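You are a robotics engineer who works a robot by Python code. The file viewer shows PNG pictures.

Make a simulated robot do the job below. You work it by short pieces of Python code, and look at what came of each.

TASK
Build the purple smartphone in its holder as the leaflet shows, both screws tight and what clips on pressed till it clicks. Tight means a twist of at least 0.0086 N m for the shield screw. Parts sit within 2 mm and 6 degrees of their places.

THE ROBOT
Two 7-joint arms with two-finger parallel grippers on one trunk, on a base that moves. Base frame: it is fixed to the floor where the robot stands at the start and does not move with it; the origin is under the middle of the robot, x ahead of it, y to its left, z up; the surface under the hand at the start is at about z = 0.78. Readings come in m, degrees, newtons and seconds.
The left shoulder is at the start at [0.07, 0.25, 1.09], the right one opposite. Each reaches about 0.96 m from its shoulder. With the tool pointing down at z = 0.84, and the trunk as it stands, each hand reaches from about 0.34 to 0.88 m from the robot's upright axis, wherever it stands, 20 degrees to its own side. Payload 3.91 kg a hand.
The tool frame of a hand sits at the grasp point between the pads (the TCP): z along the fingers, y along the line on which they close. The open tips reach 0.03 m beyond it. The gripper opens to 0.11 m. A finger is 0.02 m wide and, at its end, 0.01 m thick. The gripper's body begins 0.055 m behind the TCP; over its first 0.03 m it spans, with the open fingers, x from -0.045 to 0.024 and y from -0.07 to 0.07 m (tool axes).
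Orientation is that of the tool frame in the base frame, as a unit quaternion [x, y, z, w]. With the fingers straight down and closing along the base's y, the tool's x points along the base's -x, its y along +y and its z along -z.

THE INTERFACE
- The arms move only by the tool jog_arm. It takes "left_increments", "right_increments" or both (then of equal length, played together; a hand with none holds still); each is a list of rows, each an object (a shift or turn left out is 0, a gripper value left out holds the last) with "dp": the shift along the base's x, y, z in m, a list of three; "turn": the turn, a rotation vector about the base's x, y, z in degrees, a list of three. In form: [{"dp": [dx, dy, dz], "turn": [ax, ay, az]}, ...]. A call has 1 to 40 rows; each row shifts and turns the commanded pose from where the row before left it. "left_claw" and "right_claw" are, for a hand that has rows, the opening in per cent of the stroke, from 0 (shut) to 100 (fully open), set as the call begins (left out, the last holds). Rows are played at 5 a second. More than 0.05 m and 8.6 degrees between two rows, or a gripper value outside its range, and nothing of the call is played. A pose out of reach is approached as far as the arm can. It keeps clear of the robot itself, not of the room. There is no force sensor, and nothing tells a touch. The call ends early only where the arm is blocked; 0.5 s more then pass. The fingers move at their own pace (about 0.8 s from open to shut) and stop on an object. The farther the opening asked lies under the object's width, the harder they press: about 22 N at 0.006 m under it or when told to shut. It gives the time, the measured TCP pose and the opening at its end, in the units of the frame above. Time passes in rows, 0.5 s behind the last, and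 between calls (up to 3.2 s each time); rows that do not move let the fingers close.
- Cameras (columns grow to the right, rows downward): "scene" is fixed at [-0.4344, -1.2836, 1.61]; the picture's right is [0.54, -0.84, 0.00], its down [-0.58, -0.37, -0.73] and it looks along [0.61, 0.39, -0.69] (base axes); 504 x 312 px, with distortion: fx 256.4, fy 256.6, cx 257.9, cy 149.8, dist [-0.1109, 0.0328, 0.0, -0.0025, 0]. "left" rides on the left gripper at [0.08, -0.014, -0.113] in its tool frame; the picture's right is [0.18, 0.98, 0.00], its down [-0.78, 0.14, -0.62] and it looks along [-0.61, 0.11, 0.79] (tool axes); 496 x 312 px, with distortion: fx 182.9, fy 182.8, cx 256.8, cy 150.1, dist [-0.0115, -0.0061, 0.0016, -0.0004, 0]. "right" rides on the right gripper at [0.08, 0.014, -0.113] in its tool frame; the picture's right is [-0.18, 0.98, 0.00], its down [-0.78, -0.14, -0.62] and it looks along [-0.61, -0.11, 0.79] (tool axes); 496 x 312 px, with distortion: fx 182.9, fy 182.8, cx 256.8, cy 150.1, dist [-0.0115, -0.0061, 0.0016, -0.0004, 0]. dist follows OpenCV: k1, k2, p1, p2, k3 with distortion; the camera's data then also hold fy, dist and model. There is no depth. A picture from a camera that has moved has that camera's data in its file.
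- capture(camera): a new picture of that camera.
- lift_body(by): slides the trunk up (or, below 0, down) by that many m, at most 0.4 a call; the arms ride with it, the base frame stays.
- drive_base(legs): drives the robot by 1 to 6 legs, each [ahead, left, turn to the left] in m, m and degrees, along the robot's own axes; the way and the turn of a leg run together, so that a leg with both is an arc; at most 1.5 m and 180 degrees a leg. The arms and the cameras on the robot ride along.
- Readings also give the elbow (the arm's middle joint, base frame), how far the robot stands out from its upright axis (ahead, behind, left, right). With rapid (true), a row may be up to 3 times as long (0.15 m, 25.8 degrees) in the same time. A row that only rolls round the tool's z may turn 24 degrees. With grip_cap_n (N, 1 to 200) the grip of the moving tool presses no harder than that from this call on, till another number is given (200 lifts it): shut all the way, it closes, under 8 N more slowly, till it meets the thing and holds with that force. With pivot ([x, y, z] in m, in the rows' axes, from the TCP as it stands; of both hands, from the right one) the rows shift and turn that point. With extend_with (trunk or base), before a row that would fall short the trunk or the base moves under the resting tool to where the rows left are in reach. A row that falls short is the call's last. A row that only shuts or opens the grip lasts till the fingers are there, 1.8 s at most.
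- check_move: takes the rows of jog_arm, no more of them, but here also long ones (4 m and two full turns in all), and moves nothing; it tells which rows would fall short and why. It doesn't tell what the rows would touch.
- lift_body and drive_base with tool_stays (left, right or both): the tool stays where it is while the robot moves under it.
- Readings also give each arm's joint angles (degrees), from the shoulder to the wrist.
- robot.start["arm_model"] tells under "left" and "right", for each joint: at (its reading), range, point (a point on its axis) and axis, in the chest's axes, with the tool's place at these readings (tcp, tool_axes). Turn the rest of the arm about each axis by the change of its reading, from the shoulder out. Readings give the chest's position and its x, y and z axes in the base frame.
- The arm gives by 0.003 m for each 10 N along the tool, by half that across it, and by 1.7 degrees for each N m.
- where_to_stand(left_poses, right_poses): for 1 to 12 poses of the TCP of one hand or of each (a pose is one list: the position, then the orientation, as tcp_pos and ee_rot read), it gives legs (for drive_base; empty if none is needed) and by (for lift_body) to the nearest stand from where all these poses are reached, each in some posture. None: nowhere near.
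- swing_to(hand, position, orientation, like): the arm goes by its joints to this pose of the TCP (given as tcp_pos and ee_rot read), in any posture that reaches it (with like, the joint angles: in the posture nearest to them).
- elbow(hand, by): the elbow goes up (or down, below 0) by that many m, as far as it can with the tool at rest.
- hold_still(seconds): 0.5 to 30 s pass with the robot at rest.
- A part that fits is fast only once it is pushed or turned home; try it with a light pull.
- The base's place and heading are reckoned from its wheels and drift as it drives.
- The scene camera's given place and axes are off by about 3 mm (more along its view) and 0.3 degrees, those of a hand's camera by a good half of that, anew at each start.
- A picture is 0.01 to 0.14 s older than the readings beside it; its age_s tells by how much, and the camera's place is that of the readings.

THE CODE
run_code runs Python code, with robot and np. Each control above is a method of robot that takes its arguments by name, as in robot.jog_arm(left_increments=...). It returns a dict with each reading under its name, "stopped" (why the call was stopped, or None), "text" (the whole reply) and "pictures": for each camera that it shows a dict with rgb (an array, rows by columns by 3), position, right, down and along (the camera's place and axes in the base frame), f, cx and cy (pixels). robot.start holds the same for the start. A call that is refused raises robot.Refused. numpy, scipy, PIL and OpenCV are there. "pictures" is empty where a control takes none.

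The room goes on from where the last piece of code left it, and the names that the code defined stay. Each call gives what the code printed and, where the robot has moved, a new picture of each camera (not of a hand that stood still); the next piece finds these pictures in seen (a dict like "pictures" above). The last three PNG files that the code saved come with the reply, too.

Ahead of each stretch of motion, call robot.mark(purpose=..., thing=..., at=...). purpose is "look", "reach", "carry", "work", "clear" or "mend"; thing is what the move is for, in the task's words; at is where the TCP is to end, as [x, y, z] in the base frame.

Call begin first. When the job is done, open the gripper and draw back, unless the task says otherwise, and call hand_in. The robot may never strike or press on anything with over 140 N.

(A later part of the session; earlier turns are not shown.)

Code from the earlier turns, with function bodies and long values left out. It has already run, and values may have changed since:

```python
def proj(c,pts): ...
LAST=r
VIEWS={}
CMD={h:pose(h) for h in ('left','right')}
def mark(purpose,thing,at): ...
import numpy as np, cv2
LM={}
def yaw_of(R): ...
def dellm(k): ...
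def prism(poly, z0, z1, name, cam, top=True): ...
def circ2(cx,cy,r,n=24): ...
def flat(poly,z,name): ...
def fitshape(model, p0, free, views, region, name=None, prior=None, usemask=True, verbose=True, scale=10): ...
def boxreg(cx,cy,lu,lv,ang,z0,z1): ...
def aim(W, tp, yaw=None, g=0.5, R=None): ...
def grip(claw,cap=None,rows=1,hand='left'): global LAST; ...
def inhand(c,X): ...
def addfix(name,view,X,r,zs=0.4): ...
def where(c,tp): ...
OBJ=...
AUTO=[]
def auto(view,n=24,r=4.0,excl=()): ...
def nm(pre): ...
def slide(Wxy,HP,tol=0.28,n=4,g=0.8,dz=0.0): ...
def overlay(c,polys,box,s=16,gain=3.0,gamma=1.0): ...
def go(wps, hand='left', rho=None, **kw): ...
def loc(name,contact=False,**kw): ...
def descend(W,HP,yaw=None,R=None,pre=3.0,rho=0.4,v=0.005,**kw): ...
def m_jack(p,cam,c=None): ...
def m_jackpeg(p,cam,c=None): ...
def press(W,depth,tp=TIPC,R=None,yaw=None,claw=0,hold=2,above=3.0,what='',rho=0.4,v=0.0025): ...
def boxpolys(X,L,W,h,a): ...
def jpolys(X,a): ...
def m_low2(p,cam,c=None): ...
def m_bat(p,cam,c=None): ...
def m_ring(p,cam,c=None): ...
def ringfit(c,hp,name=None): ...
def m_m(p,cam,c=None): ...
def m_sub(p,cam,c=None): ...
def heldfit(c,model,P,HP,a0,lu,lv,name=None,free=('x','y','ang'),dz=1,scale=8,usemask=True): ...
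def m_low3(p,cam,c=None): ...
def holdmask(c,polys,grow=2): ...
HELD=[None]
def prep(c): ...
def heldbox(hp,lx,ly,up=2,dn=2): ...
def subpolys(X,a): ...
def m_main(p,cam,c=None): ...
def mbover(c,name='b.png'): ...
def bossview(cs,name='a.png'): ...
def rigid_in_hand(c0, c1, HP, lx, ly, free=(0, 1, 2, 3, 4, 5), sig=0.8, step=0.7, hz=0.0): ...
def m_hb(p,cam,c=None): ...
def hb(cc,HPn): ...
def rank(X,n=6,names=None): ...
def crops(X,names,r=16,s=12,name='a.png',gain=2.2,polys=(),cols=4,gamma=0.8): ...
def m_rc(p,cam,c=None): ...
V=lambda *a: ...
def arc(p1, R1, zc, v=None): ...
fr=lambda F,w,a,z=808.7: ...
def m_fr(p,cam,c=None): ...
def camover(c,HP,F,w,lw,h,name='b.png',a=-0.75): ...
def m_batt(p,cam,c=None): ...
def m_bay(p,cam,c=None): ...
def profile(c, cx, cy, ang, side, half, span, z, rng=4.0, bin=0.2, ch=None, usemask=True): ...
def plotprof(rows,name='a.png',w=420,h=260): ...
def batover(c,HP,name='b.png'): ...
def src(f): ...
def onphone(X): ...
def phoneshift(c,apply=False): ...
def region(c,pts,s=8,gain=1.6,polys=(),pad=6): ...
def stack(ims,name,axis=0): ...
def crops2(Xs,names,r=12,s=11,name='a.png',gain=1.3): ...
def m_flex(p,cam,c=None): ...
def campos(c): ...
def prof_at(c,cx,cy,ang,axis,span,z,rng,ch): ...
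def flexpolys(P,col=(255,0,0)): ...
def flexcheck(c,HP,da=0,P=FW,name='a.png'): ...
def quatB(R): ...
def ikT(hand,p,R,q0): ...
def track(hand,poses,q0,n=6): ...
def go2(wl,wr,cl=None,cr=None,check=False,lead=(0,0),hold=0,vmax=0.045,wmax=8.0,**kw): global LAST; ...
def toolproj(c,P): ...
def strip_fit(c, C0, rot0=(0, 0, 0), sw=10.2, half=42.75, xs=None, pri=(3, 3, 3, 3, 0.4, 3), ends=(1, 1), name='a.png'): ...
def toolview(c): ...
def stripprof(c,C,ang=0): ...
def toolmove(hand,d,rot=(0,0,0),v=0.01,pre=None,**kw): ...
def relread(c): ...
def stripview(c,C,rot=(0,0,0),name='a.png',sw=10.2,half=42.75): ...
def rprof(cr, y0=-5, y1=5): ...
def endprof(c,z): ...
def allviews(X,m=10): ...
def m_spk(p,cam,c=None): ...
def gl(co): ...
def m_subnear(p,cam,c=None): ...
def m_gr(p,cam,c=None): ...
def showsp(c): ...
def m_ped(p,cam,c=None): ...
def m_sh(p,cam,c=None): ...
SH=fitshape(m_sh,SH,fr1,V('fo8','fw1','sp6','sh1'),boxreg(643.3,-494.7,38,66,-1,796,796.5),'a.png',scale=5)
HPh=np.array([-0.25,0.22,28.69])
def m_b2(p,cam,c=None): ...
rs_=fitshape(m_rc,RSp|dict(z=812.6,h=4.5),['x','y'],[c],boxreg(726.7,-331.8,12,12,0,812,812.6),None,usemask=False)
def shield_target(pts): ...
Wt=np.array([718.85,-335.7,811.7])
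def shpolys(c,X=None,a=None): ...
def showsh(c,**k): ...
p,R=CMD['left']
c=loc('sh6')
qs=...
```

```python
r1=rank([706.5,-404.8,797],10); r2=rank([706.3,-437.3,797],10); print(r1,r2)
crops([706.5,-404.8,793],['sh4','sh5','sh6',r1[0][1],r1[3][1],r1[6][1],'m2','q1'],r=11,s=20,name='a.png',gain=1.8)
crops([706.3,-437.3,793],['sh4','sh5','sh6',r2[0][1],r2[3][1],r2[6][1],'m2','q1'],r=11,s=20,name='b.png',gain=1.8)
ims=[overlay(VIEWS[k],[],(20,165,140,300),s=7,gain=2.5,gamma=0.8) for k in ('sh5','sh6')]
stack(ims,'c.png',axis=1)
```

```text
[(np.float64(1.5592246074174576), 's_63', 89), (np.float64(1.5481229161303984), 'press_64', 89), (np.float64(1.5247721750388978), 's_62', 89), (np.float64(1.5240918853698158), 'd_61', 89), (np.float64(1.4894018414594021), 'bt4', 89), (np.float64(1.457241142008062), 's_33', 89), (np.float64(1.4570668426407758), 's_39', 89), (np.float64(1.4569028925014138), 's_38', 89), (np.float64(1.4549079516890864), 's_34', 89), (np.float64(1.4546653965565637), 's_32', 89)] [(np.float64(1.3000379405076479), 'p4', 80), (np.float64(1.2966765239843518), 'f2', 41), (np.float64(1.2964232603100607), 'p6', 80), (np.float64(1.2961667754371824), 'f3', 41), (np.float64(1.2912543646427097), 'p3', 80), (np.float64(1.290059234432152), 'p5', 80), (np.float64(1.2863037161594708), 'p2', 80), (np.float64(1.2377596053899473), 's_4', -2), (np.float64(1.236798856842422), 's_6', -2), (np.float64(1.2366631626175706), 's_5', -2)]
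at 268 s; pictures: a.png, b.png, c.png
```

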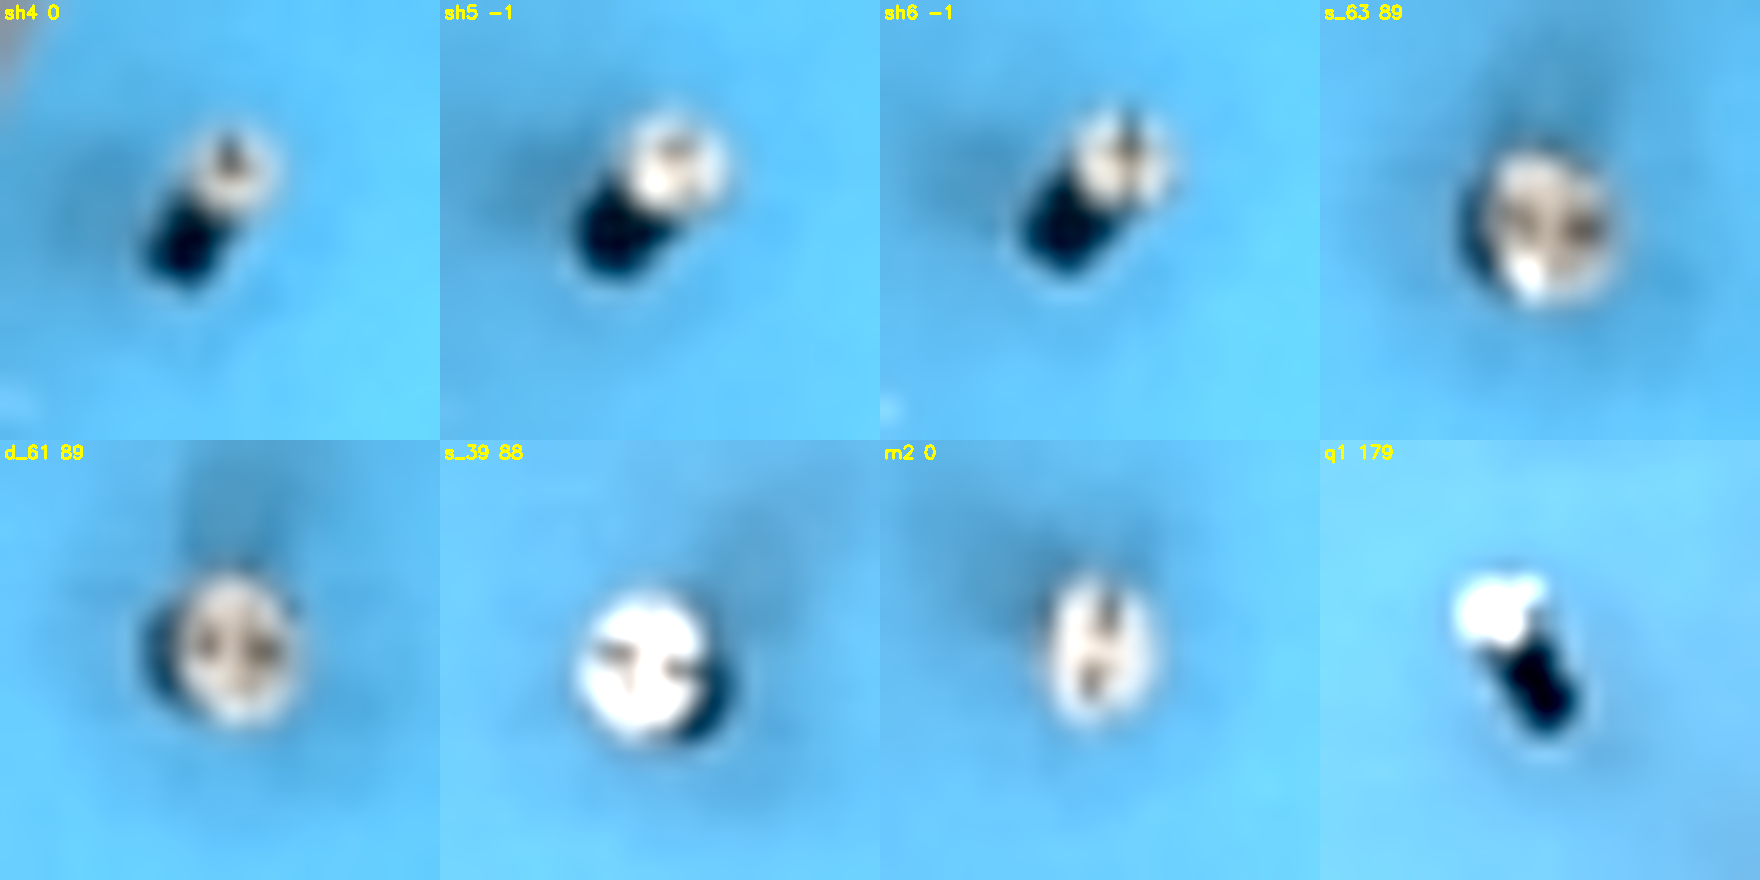

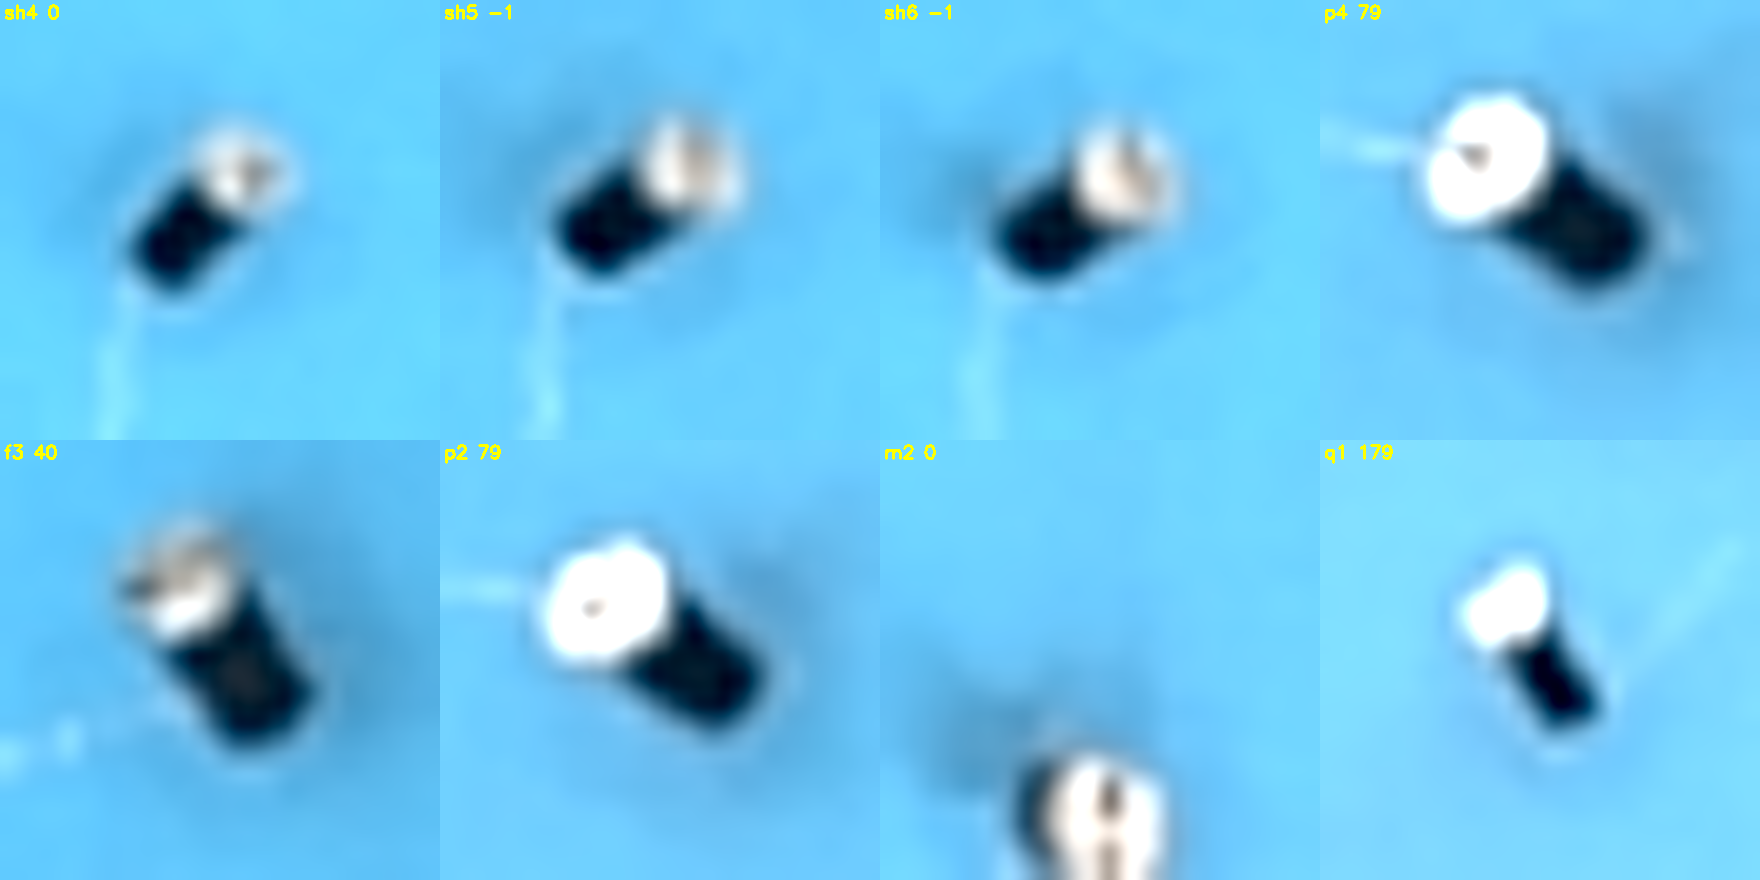

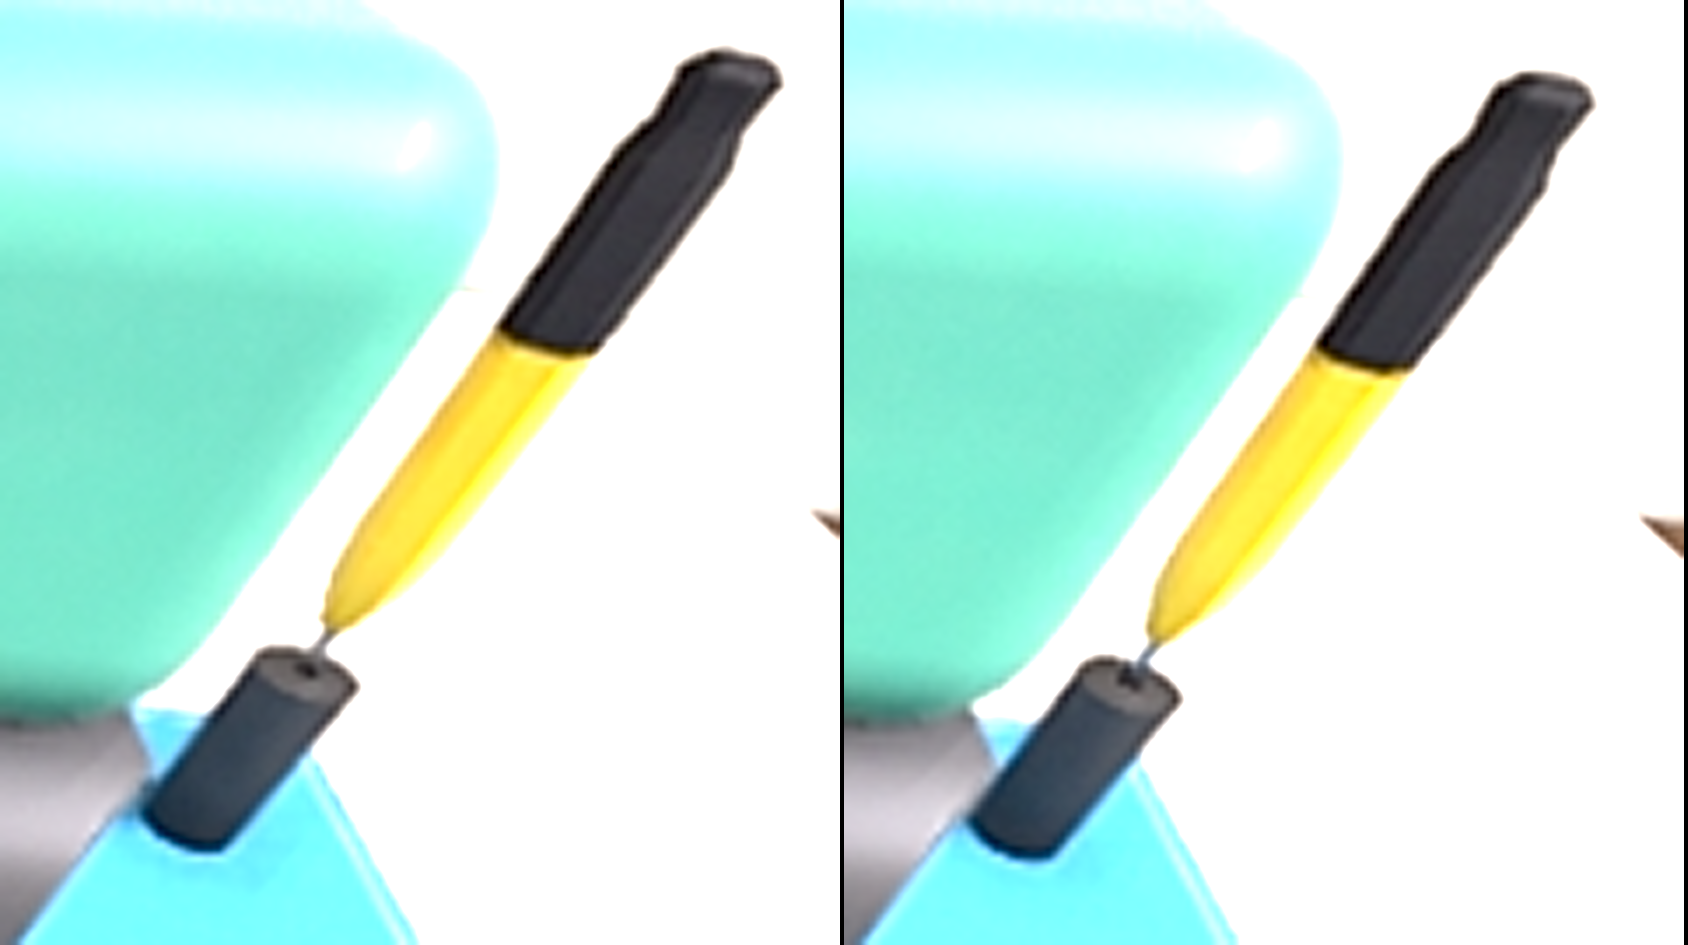

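```python
def m_scr(p,cam,c=None):
    o=[]
    if p.get('ped',1): o+=prism(circ2(p['x']+p['px'],p['y']+p['py'],p['rp']),p['z0'],p['z']-p['h']-p.get('gap',0),'p',cam)
    o+=prism(circ2(p['x'],p['y'],p['r']),p['z']-p['h'],p['z'],'b',cam)
    o+=flat(circ2(p['x'],p['y'],p['r1']),p['z'],'x')
    return o
S1=dict(x=706.5,y=-404.8,z=797.2,h=1.6,r=2.3,r1=1.2,rp=2.0,px=0,py=0,z0=787.1)
vs1=V('sh4','sh5','sh6','s_63','s_39','q1','f2','p4')
S1=fitshape(m_scr,S1,['x','y','z','r','rp','h','z0'],vs1,boxreg(706.5,-404.8,8,8,0,787,798),'a.png',scale=12)
S2=fitshape(m_scr,S1|dict(x=706.3,y=-437.3),['x','y','z','r','rp','h','z0'],V('sh4','sh5','sh6','q1','f2','p4','s_4'),boxreg(706.3,-437.3,8,8,0,787,798),'b.png',scale=12)
```

```text
x=706.93(0.02) y=-405.03(0.02) z=797.44(0.08) r=2.26(0.05) rp=1.81(0.02) h=1.44(0.15) z0=787.34(0.08) rms 4.7
x=706.37(0.02) y=-437.16(0.02) z=797.46(0.06) r=2.10(0.04) rp=1.79(0.02) h=1.62(0.12) z0=787.47(0.06) rms 4.6
at 268 s; pictures: none, as the robot has not moved
```

```python
OBJ['phone']=[596,751,-372,-296,808.4]
OBJ['shield']=[702,735,-366,-305,811.5]
auto('sh6',excl=('shield',))
for nme,X,r in (('Aprox',[741.6,-320.8,808.95],4.0),('Aear',[741.5,-335.8,808.95],5.0)):
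    addfix(nme,'sh6',X,r,zs=0.3); LM[nme]['sig']=0.05; AUTO.append(nme); VIEWS['sh6']['obs'].pop(nme,None)
def shfit(c,z=811.5,um=True):
    q=fitshape(m_sh,SH|dict(x=718.5,y=-336.0,z=z,ang=-1.1),['x','y','ang'],[c],boxreg(718.5,-334.9,36,58,-1,z,z),None,usemask=um)
    r=fitshape(m_rc,rs_|dict(h=1),['x','y'],[c],boxreg(726.7,-331.8,9,9,0,812.6,812.6),None,usemask=um,verbose=False)
    print('   small cam',round(r['x'],2),round(r['y'],2),' shield-cam',round(q['x']-r['x'],2),round(q['y']-r['y'],2)); return q
shfit(VIEWS['sh6'],um=False)
c=press([718.5,-350.0,811.5],1.6,what='shield',yaw=-1.07)
q=shfit(c); showsh(c,X=np.array([q['x'],q['y'],811.5]),a=q['ang'])
```

```text
auto {'batt': 5, 'flex': 5, 'deco': 5, 'phone': 5}
x=718.40(0.04) y=-336.23(0.06) ang=-1.14(0.14) rms 12.2
   small cam 726.97 -331.68  shield-cam -8.57 -4.55
pose [ 718.14 -349.64  842.29] sd [0.07 0.1  0.18] n 19 rms px 0.14 d_read [-0.49  0.75  0.05 -0.04  0.    0.08] bad []
  act-cmd [-0.3   0.81  1.19] deg [-0.34  0.22  0.  ] yaw -1.06 tool z [-0.0023 -0.0043 -1.    ] TIP [ 718.07 -349.77  812.29]
  off-mean [-0.26  0.75  1.18]
   -> pressed at [ 718.08 -349.37  811.09] about 4 N
x=718.47(0.10) y=-336.15(0.08) ang=-0.99(0.23) rms 11.4
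   small cam 726.66 -331.85  shield-cam -8.19 -4.3
at 269 s; pictures: scene, left, a.png
```

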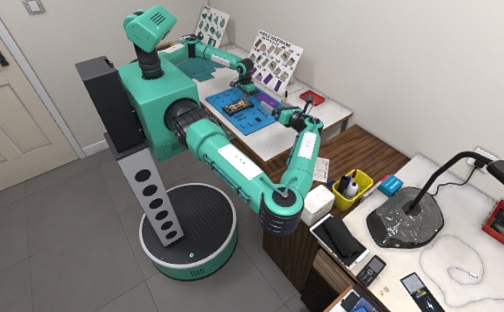

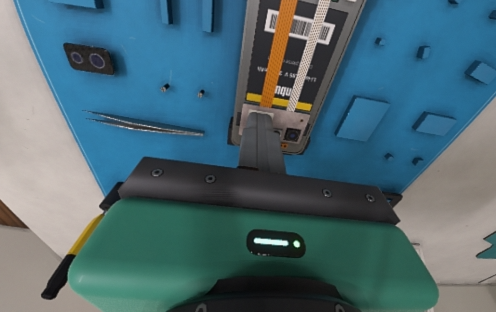

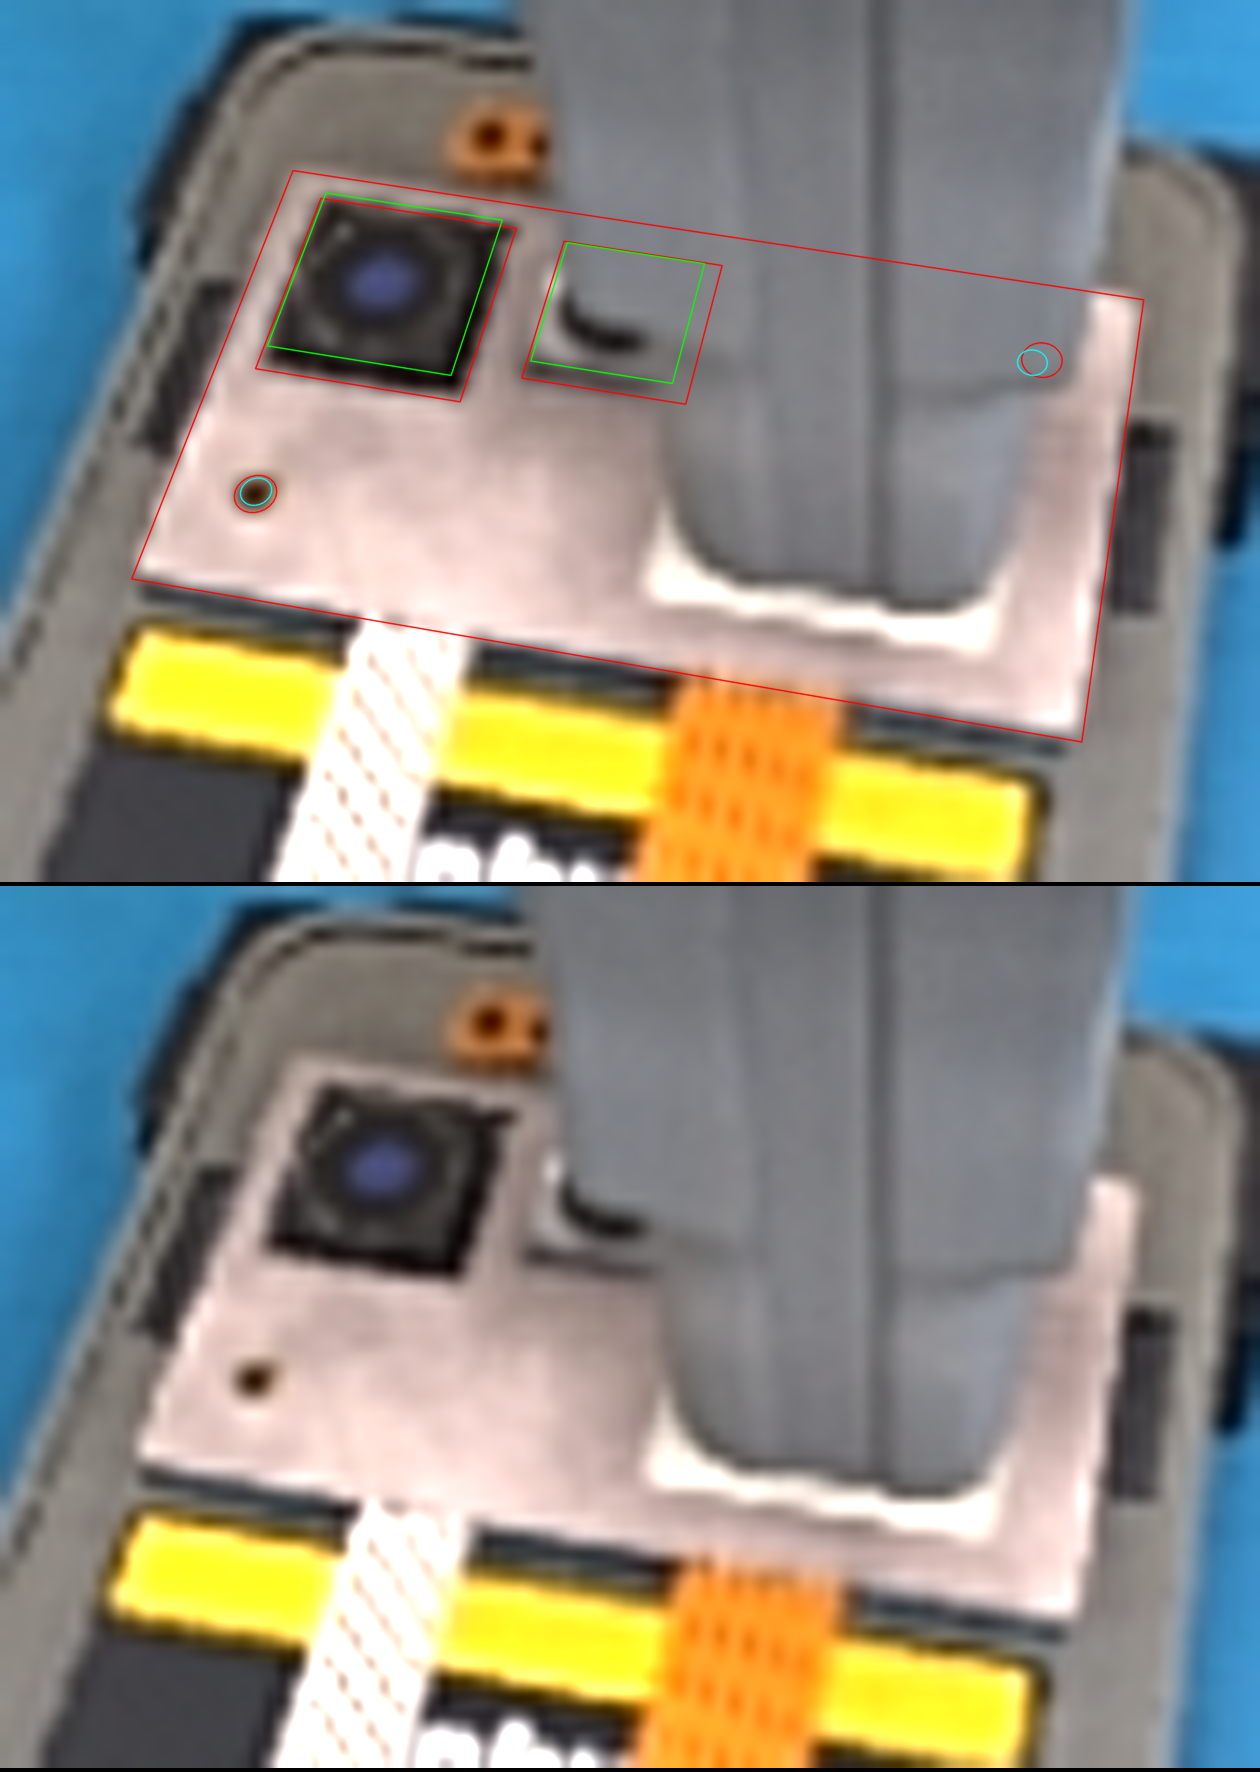

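```python
p,R=CMD['left']
go([(p+np.array([0.1,0.8,0])*1e-3,None)],quiet=True)
c=loc(nm('s'),contact=True,n=4)
q=shfit(c,z=811.15); print(phoneshift(c)); showsh(c,X=np.array([q['x'],q['y'],811.15]),a=q['ang'])
```

```text
pose [ 718.13 -349.64  842.22] sd [0.07 0.1  0.18] n 19 rms px 0.14 d_read [-0.47  0.76  0.02 -0.04  0.    0.08] bad []
  act-cmd [-0.11 -0.8  -0.07] deg [ 0.   -0.02  0.01] yaw -1.06 tool z [-0.002  -0.0043 -1.    ] TIP [ 718.07 -349.77  812.22]
  off-mean [-0.37 -0.05  1.1 ]
x=718.50(0.08) y=-336.01(0.08) ang=-1.11(0.21) rms 10.9
   small cam 726.66 -331.85  shield-cam -8.16 -4.16
pose [ 718.34 -349.79  842.2 ] sd [0.19 0.23 0.41] n 9 rms px 0.19 d_read [-0.26  0.62  0.   -0.01  0.01  0.01] bad []
phone shift [ 0.25 -0.07 -0.1 ] n 10 rms 0.06
[ 0.24971532 -0.07460265 -0.09572968]
at 270 s; pictures: scene, a.png
```

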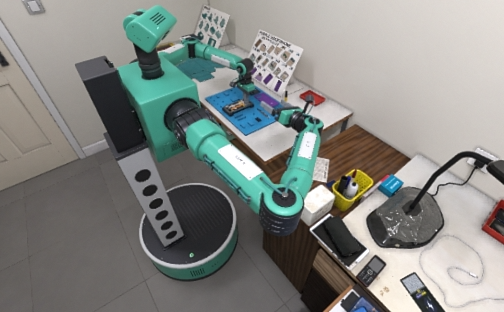

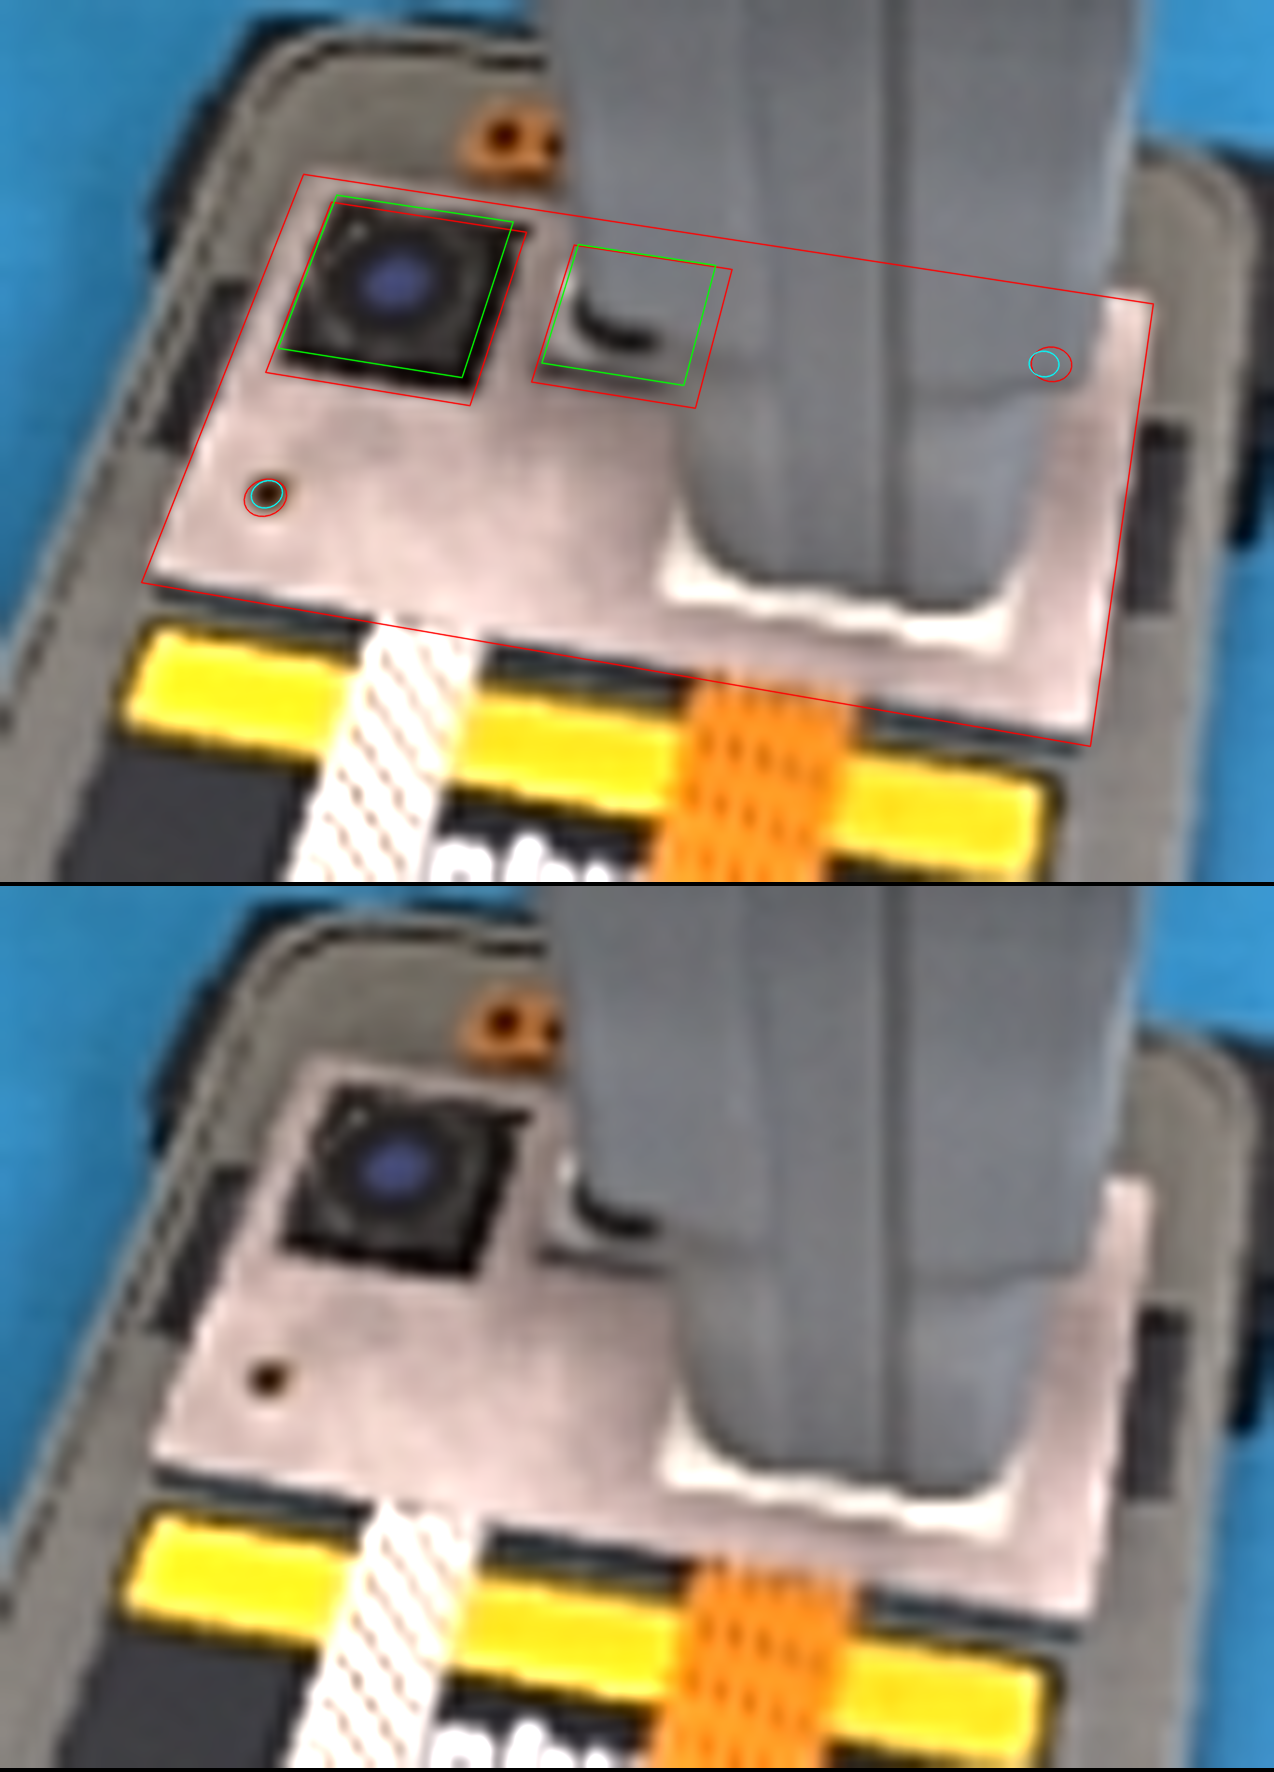

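```python
p,R=CMD['left']
go([(p+np.array([0.1,0.7,0])*1e-3,None)],quiet=True)
c=loc(nm('s'),contact=True,n=4)
q=shfit(c,z=811.15)
```

```text
pose [ 718.12 -349.3   842.29] sd [0.07 0.09 0.17] n 19 rms px 0.13 d_read [-0.47  0.65  0.09 -0.02  0.01  0.06] bad []
  act-cmd [-0.11 -0.36  0.07] deg [ 0.01  0.01 -0.03] yaw -1.09 tool z [-0.0023 -0.0042 -1.    ] TIP [ 718.05 -349.43  812.29]
  off-mean [-0.48 -0.41  1.17]
x=718.65(0.10) y=-336.01(0.08) ang=-1.03(0.23) rms 11.2
   small cam 726.66 -331.85  shield-cam -8.01 -4.16
at 270 s; pictures: scene
```

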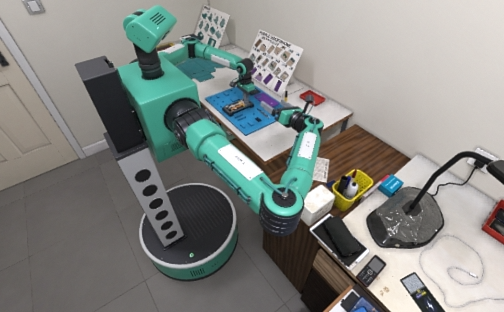

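```python
p,R=CMD['left']
go([(p+np.array([0,0,-1.5])*1e-3,None,0.002)],quiet=True)
mark('clear','shield',p+[0,0,0.014])
go([(p+np.array([0,0,4])*1e-3,None,0.004)],quiet=True)
go([(p+np.array([-12,-22,12])*1e-3,None,0.012)],quiet=True,claw=9,rho=0.4)
c=loc('sh7',ba=1)
q=shfit(c,z=811.15); showsh(c,X=np.array([q['x'],q['y'],811.15]),a=q['ang'])
```

```text
pose [ 705.88 -371.83  852.7 ] sd [0.11 0.14 0.21] n 19 rms px 0.07 d_read [-0.17  0.2  -0.1   0.    0.02 -0.02] bad []
  act-cmd [-0.24 -0.53 -1.59] deg [ 0.23  0.17 -0.03] yaw -1.12 tool z [-0.0053 -0.0002 -1.    ] TIP [ 705.72 -371.84  822.7 ]
  off-mean [-0.43 -0.7  -1.12]
x=718.81(0.10) y=-336.07(0.08) ang=-0.79(0.29) rms 10.6
   small cam 726.38 -332.27  shield-cam -7.57 -3.8
at 272 s; pictures: scene, left, a.png
```

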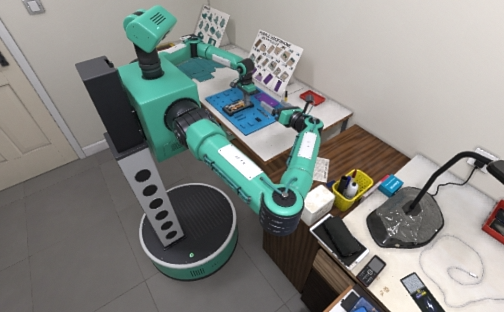

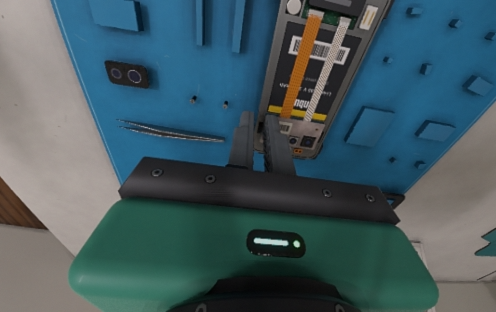

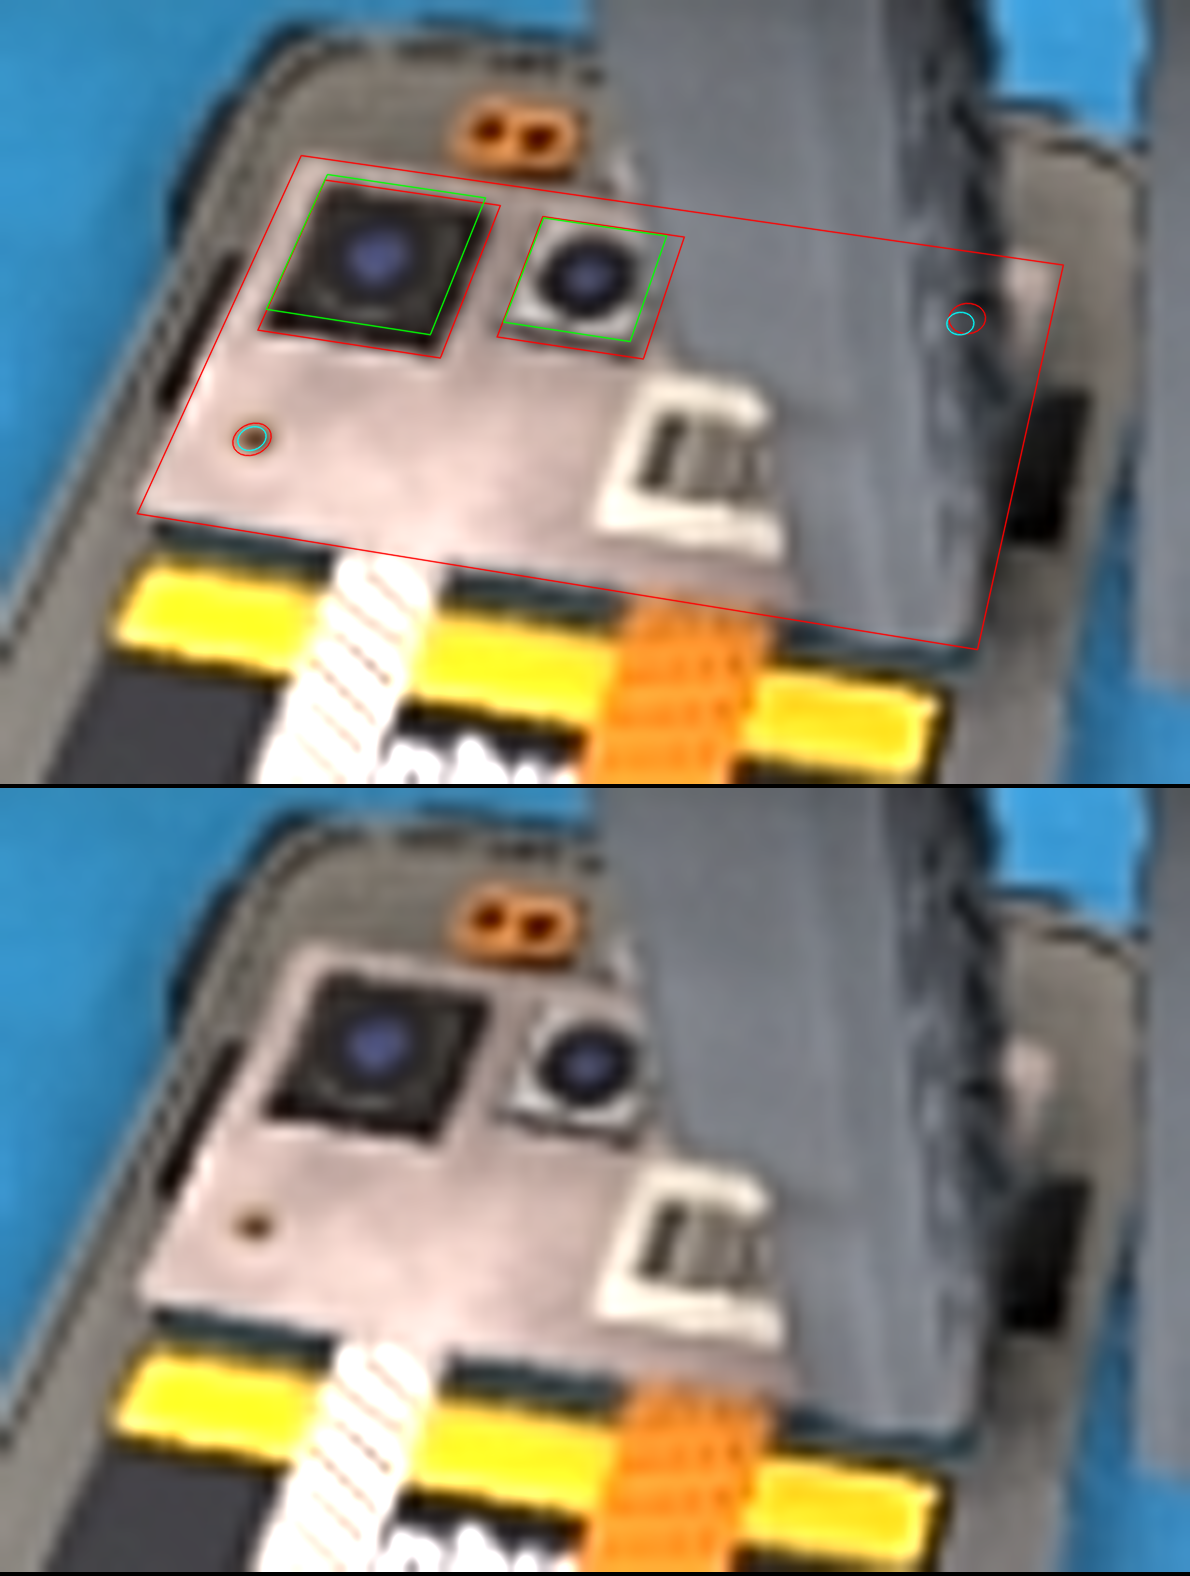

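```python
HPc=np.array([0,0.25,31.2-1.7])
W1=np.array([S1['x'],S1['y'],S1['z']])
p,R=aim(W1+[0,0,7],HPc,yaw=-1.0)
mark('reach','screw',p-[0,0,0.007])
p0=CMD['left'][0]
go([(np.r_[p[0],p[1]+0.006,p0[2]-0.005],R,0.02),(p,R,0.008)],claw=10,rho=0.4,quiet=True)
c=loc('sc1',ba=1)
q=fitshape(m_scr,S1,['x','y'],[c],boxreg(706.9,-405,7,6,0,790,798),'a.png',scale=30,usemask=False)
print(inhand(c,[q['x'],q['y'],q['z']]))
stack([region(c,[[695,-415,797],[695,-395,797],[720,-415,797],[720,-395,797]],s=24,gain=2.0)],'b.png')
```

```text
pose [ 707.04 -404.52  833.23] sd [0.07 0.1  0.11] n 24 rms px 0.10 d_read [ 0.6   0.83 -0.06  0.02  0.    0.06] bad []
  act-cmd [ 0.04  0.76 -0.71] deg [-0.13 -0.15 -0.  ] yaw -1.06 tool z [ 0.     -0.0023 -1.    ] TIP [ 707.04 -404.59  803.23]
  off-mean [-0.08  0.51 -1.16]
x=706.95(0.15) y=-405.18(0.10) rms 3.7
[ 0.0859125  -0.58300449 35.79089505]
at 273 s; pictures: scene, left, a.png, b.png
```

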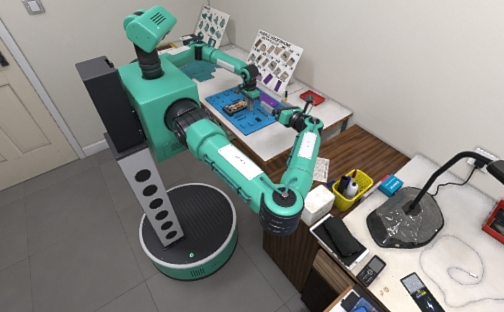

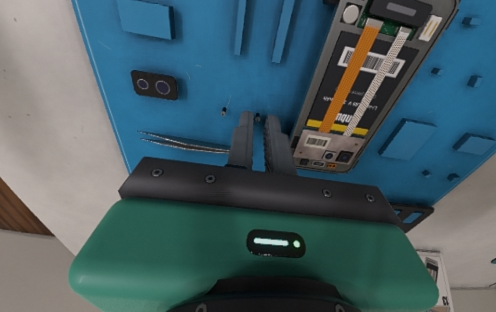

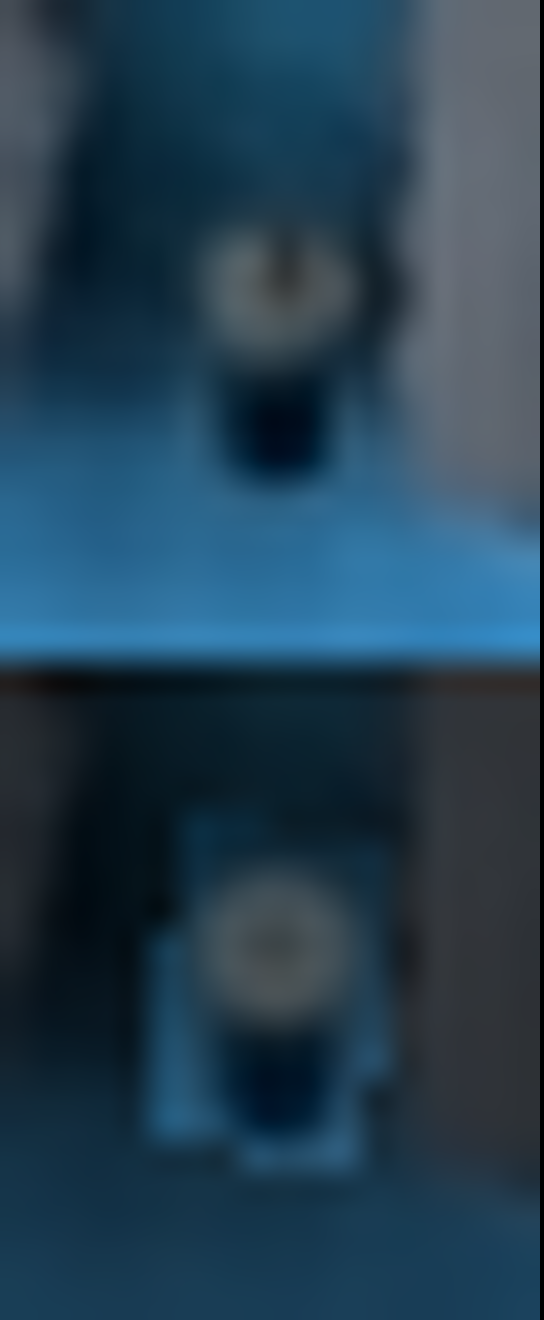

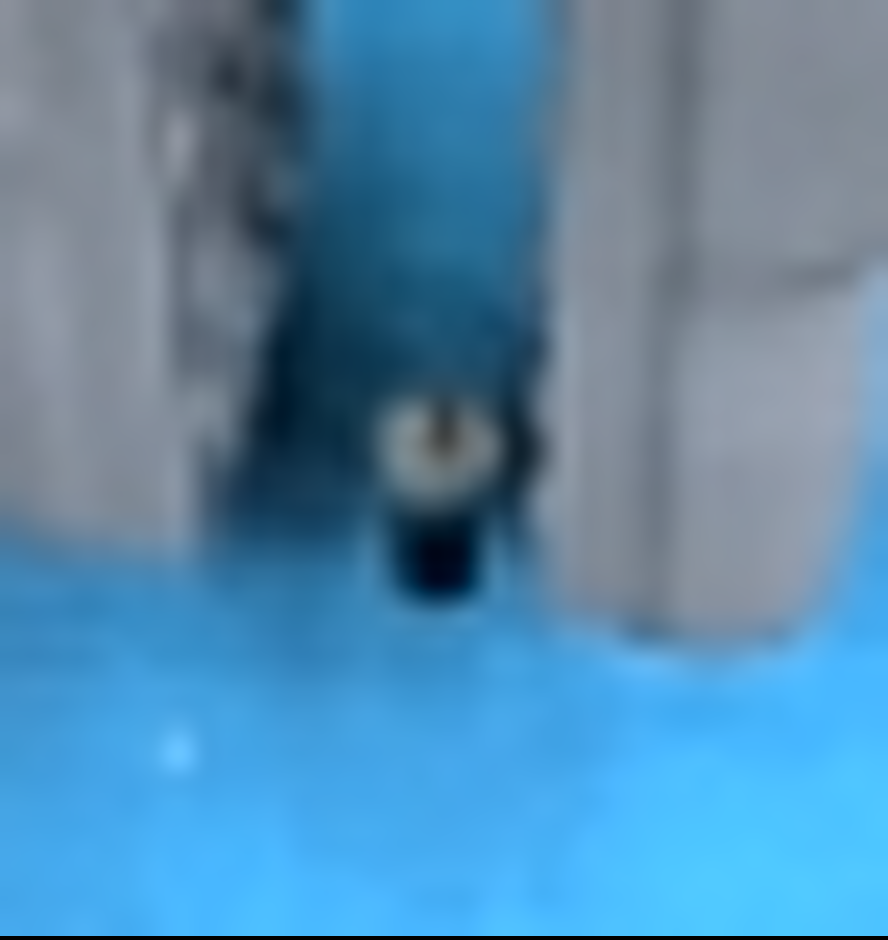

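```python
W1=np.array([706.95,-405.1,797.44])
auto('sc1')
c=descend(W1,HPc,yaw=-1.06)
```

```text
auto {'batt': 5, 'flex': 5, 'phone': 9, 'shield': 5}
pose [ 707.46 -405.15  826.37] sd [0.07 0.08 0.13] n 27 rms px 0.10 d_read [ 0.2  -0.38 -0.58 -0.02 -0.06  0.1 ] bad []
  act-cmd [ 0.52  0.17 -0.57] deg [-0.12  0.07  0.03] yaw -1.03 tool z [-0.0012 -0.0032 -1.    ] TIP [ 707.43 -405.24  796.37]
  off-mean [ 0.53  0.38 -1.02]
   -> point [ 707.43 -404.99  796.87] err [ 0.48  0.11 -0.57] in tool [-0.48  0.12  0.57] gap 0.0111
at 274 s; pictures: scene, left
```

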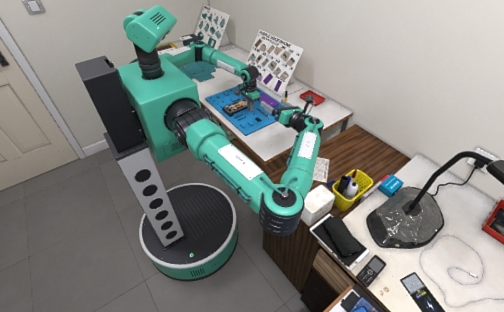

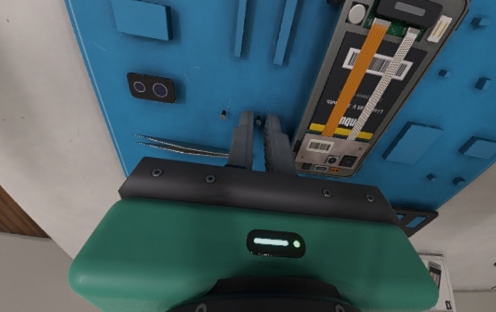

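```python
dellm('scr1')
c=VIEWS[list(VIEWS)[-1]]
q=fitshape(m_scr,S1,['x','y'],[c],boxreg(706.9,-405,7,5.5,0,790,798),None,scale=30,usemask=False); print(inhand(c,[q['x'],q['y'],q['z']]))
grip(0,10)
c0=loc('sc2',n=6); HPc=inhand(c0,W1); print(HPc)
mark('carry','screw',np.array([728.5,-359.6,845])*1e-3)
p,R=CMD['left']
go([(p+[0,0,0.008],None,0.004),(p+[0,0,0.022],None,0.012)],quiet=True)
c1=loc('sc3',n=8); print('gap',LAST['left_finger_gap'])
def tcrop(c,r=14,s=30,gain=2.5,polys=(),tp=(0,0,31)):
    uv=proj(c,where(c,tp)*1e-3).round().astype(int); return overlay(c,polys,(uv[0]-r,uv[1]-r,uv[0]+r,uv[1]+r),s=s,gain=gain,gamma=0.85)
stack([tcrop(c0),tcrop(c1)],'a.png',axis=1)
```

```text
x=706.93(0.12) y=-405.11(0.08) rms 3.1
[ 0.50115717  0.11614492 28.92849905]
t=275.2 gap 0.0035 None
pose [ 706.88 -407.3   827.71] sd [0.08 0.09 0.14] n 27 rms px 0.10 d_read [-0.71 -0.06 -1.17  0.03 -0.03  0.05] bad []
  act-cmd [-0.59 -2.16  1.34] deg [-0.29 -0.22 -0.12] yaw -1.15 tool z [ 0.0027 -0.0082 -1.    ] TIP [ 706.96 -407.55  797.71]
  off-mean [-0.06 -1.9   0.52]
[ 0.05853797  2.45026789 30.2501738 ]
pose [ 707.74 -405.12  848.15] sd [0.1  0.11 0.17] n 26 rms px 0.08 d_read [ 0.84 -0.06 -0.28 -0.01  0.01  0.06] bad []
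  act-cmd [ 0.86  2.18 -1.56] deg [ 0.54 -0.23 -0.01] yaw -1.17 tool z [ 0.0067  0.0013 -1.    ] TIP [ 707.94 -405.08  818.15]
  off-mean [ 0.8   0.4  -1.24]
gap 0.0
at 276 s; pictures: scene, left, a.png
```

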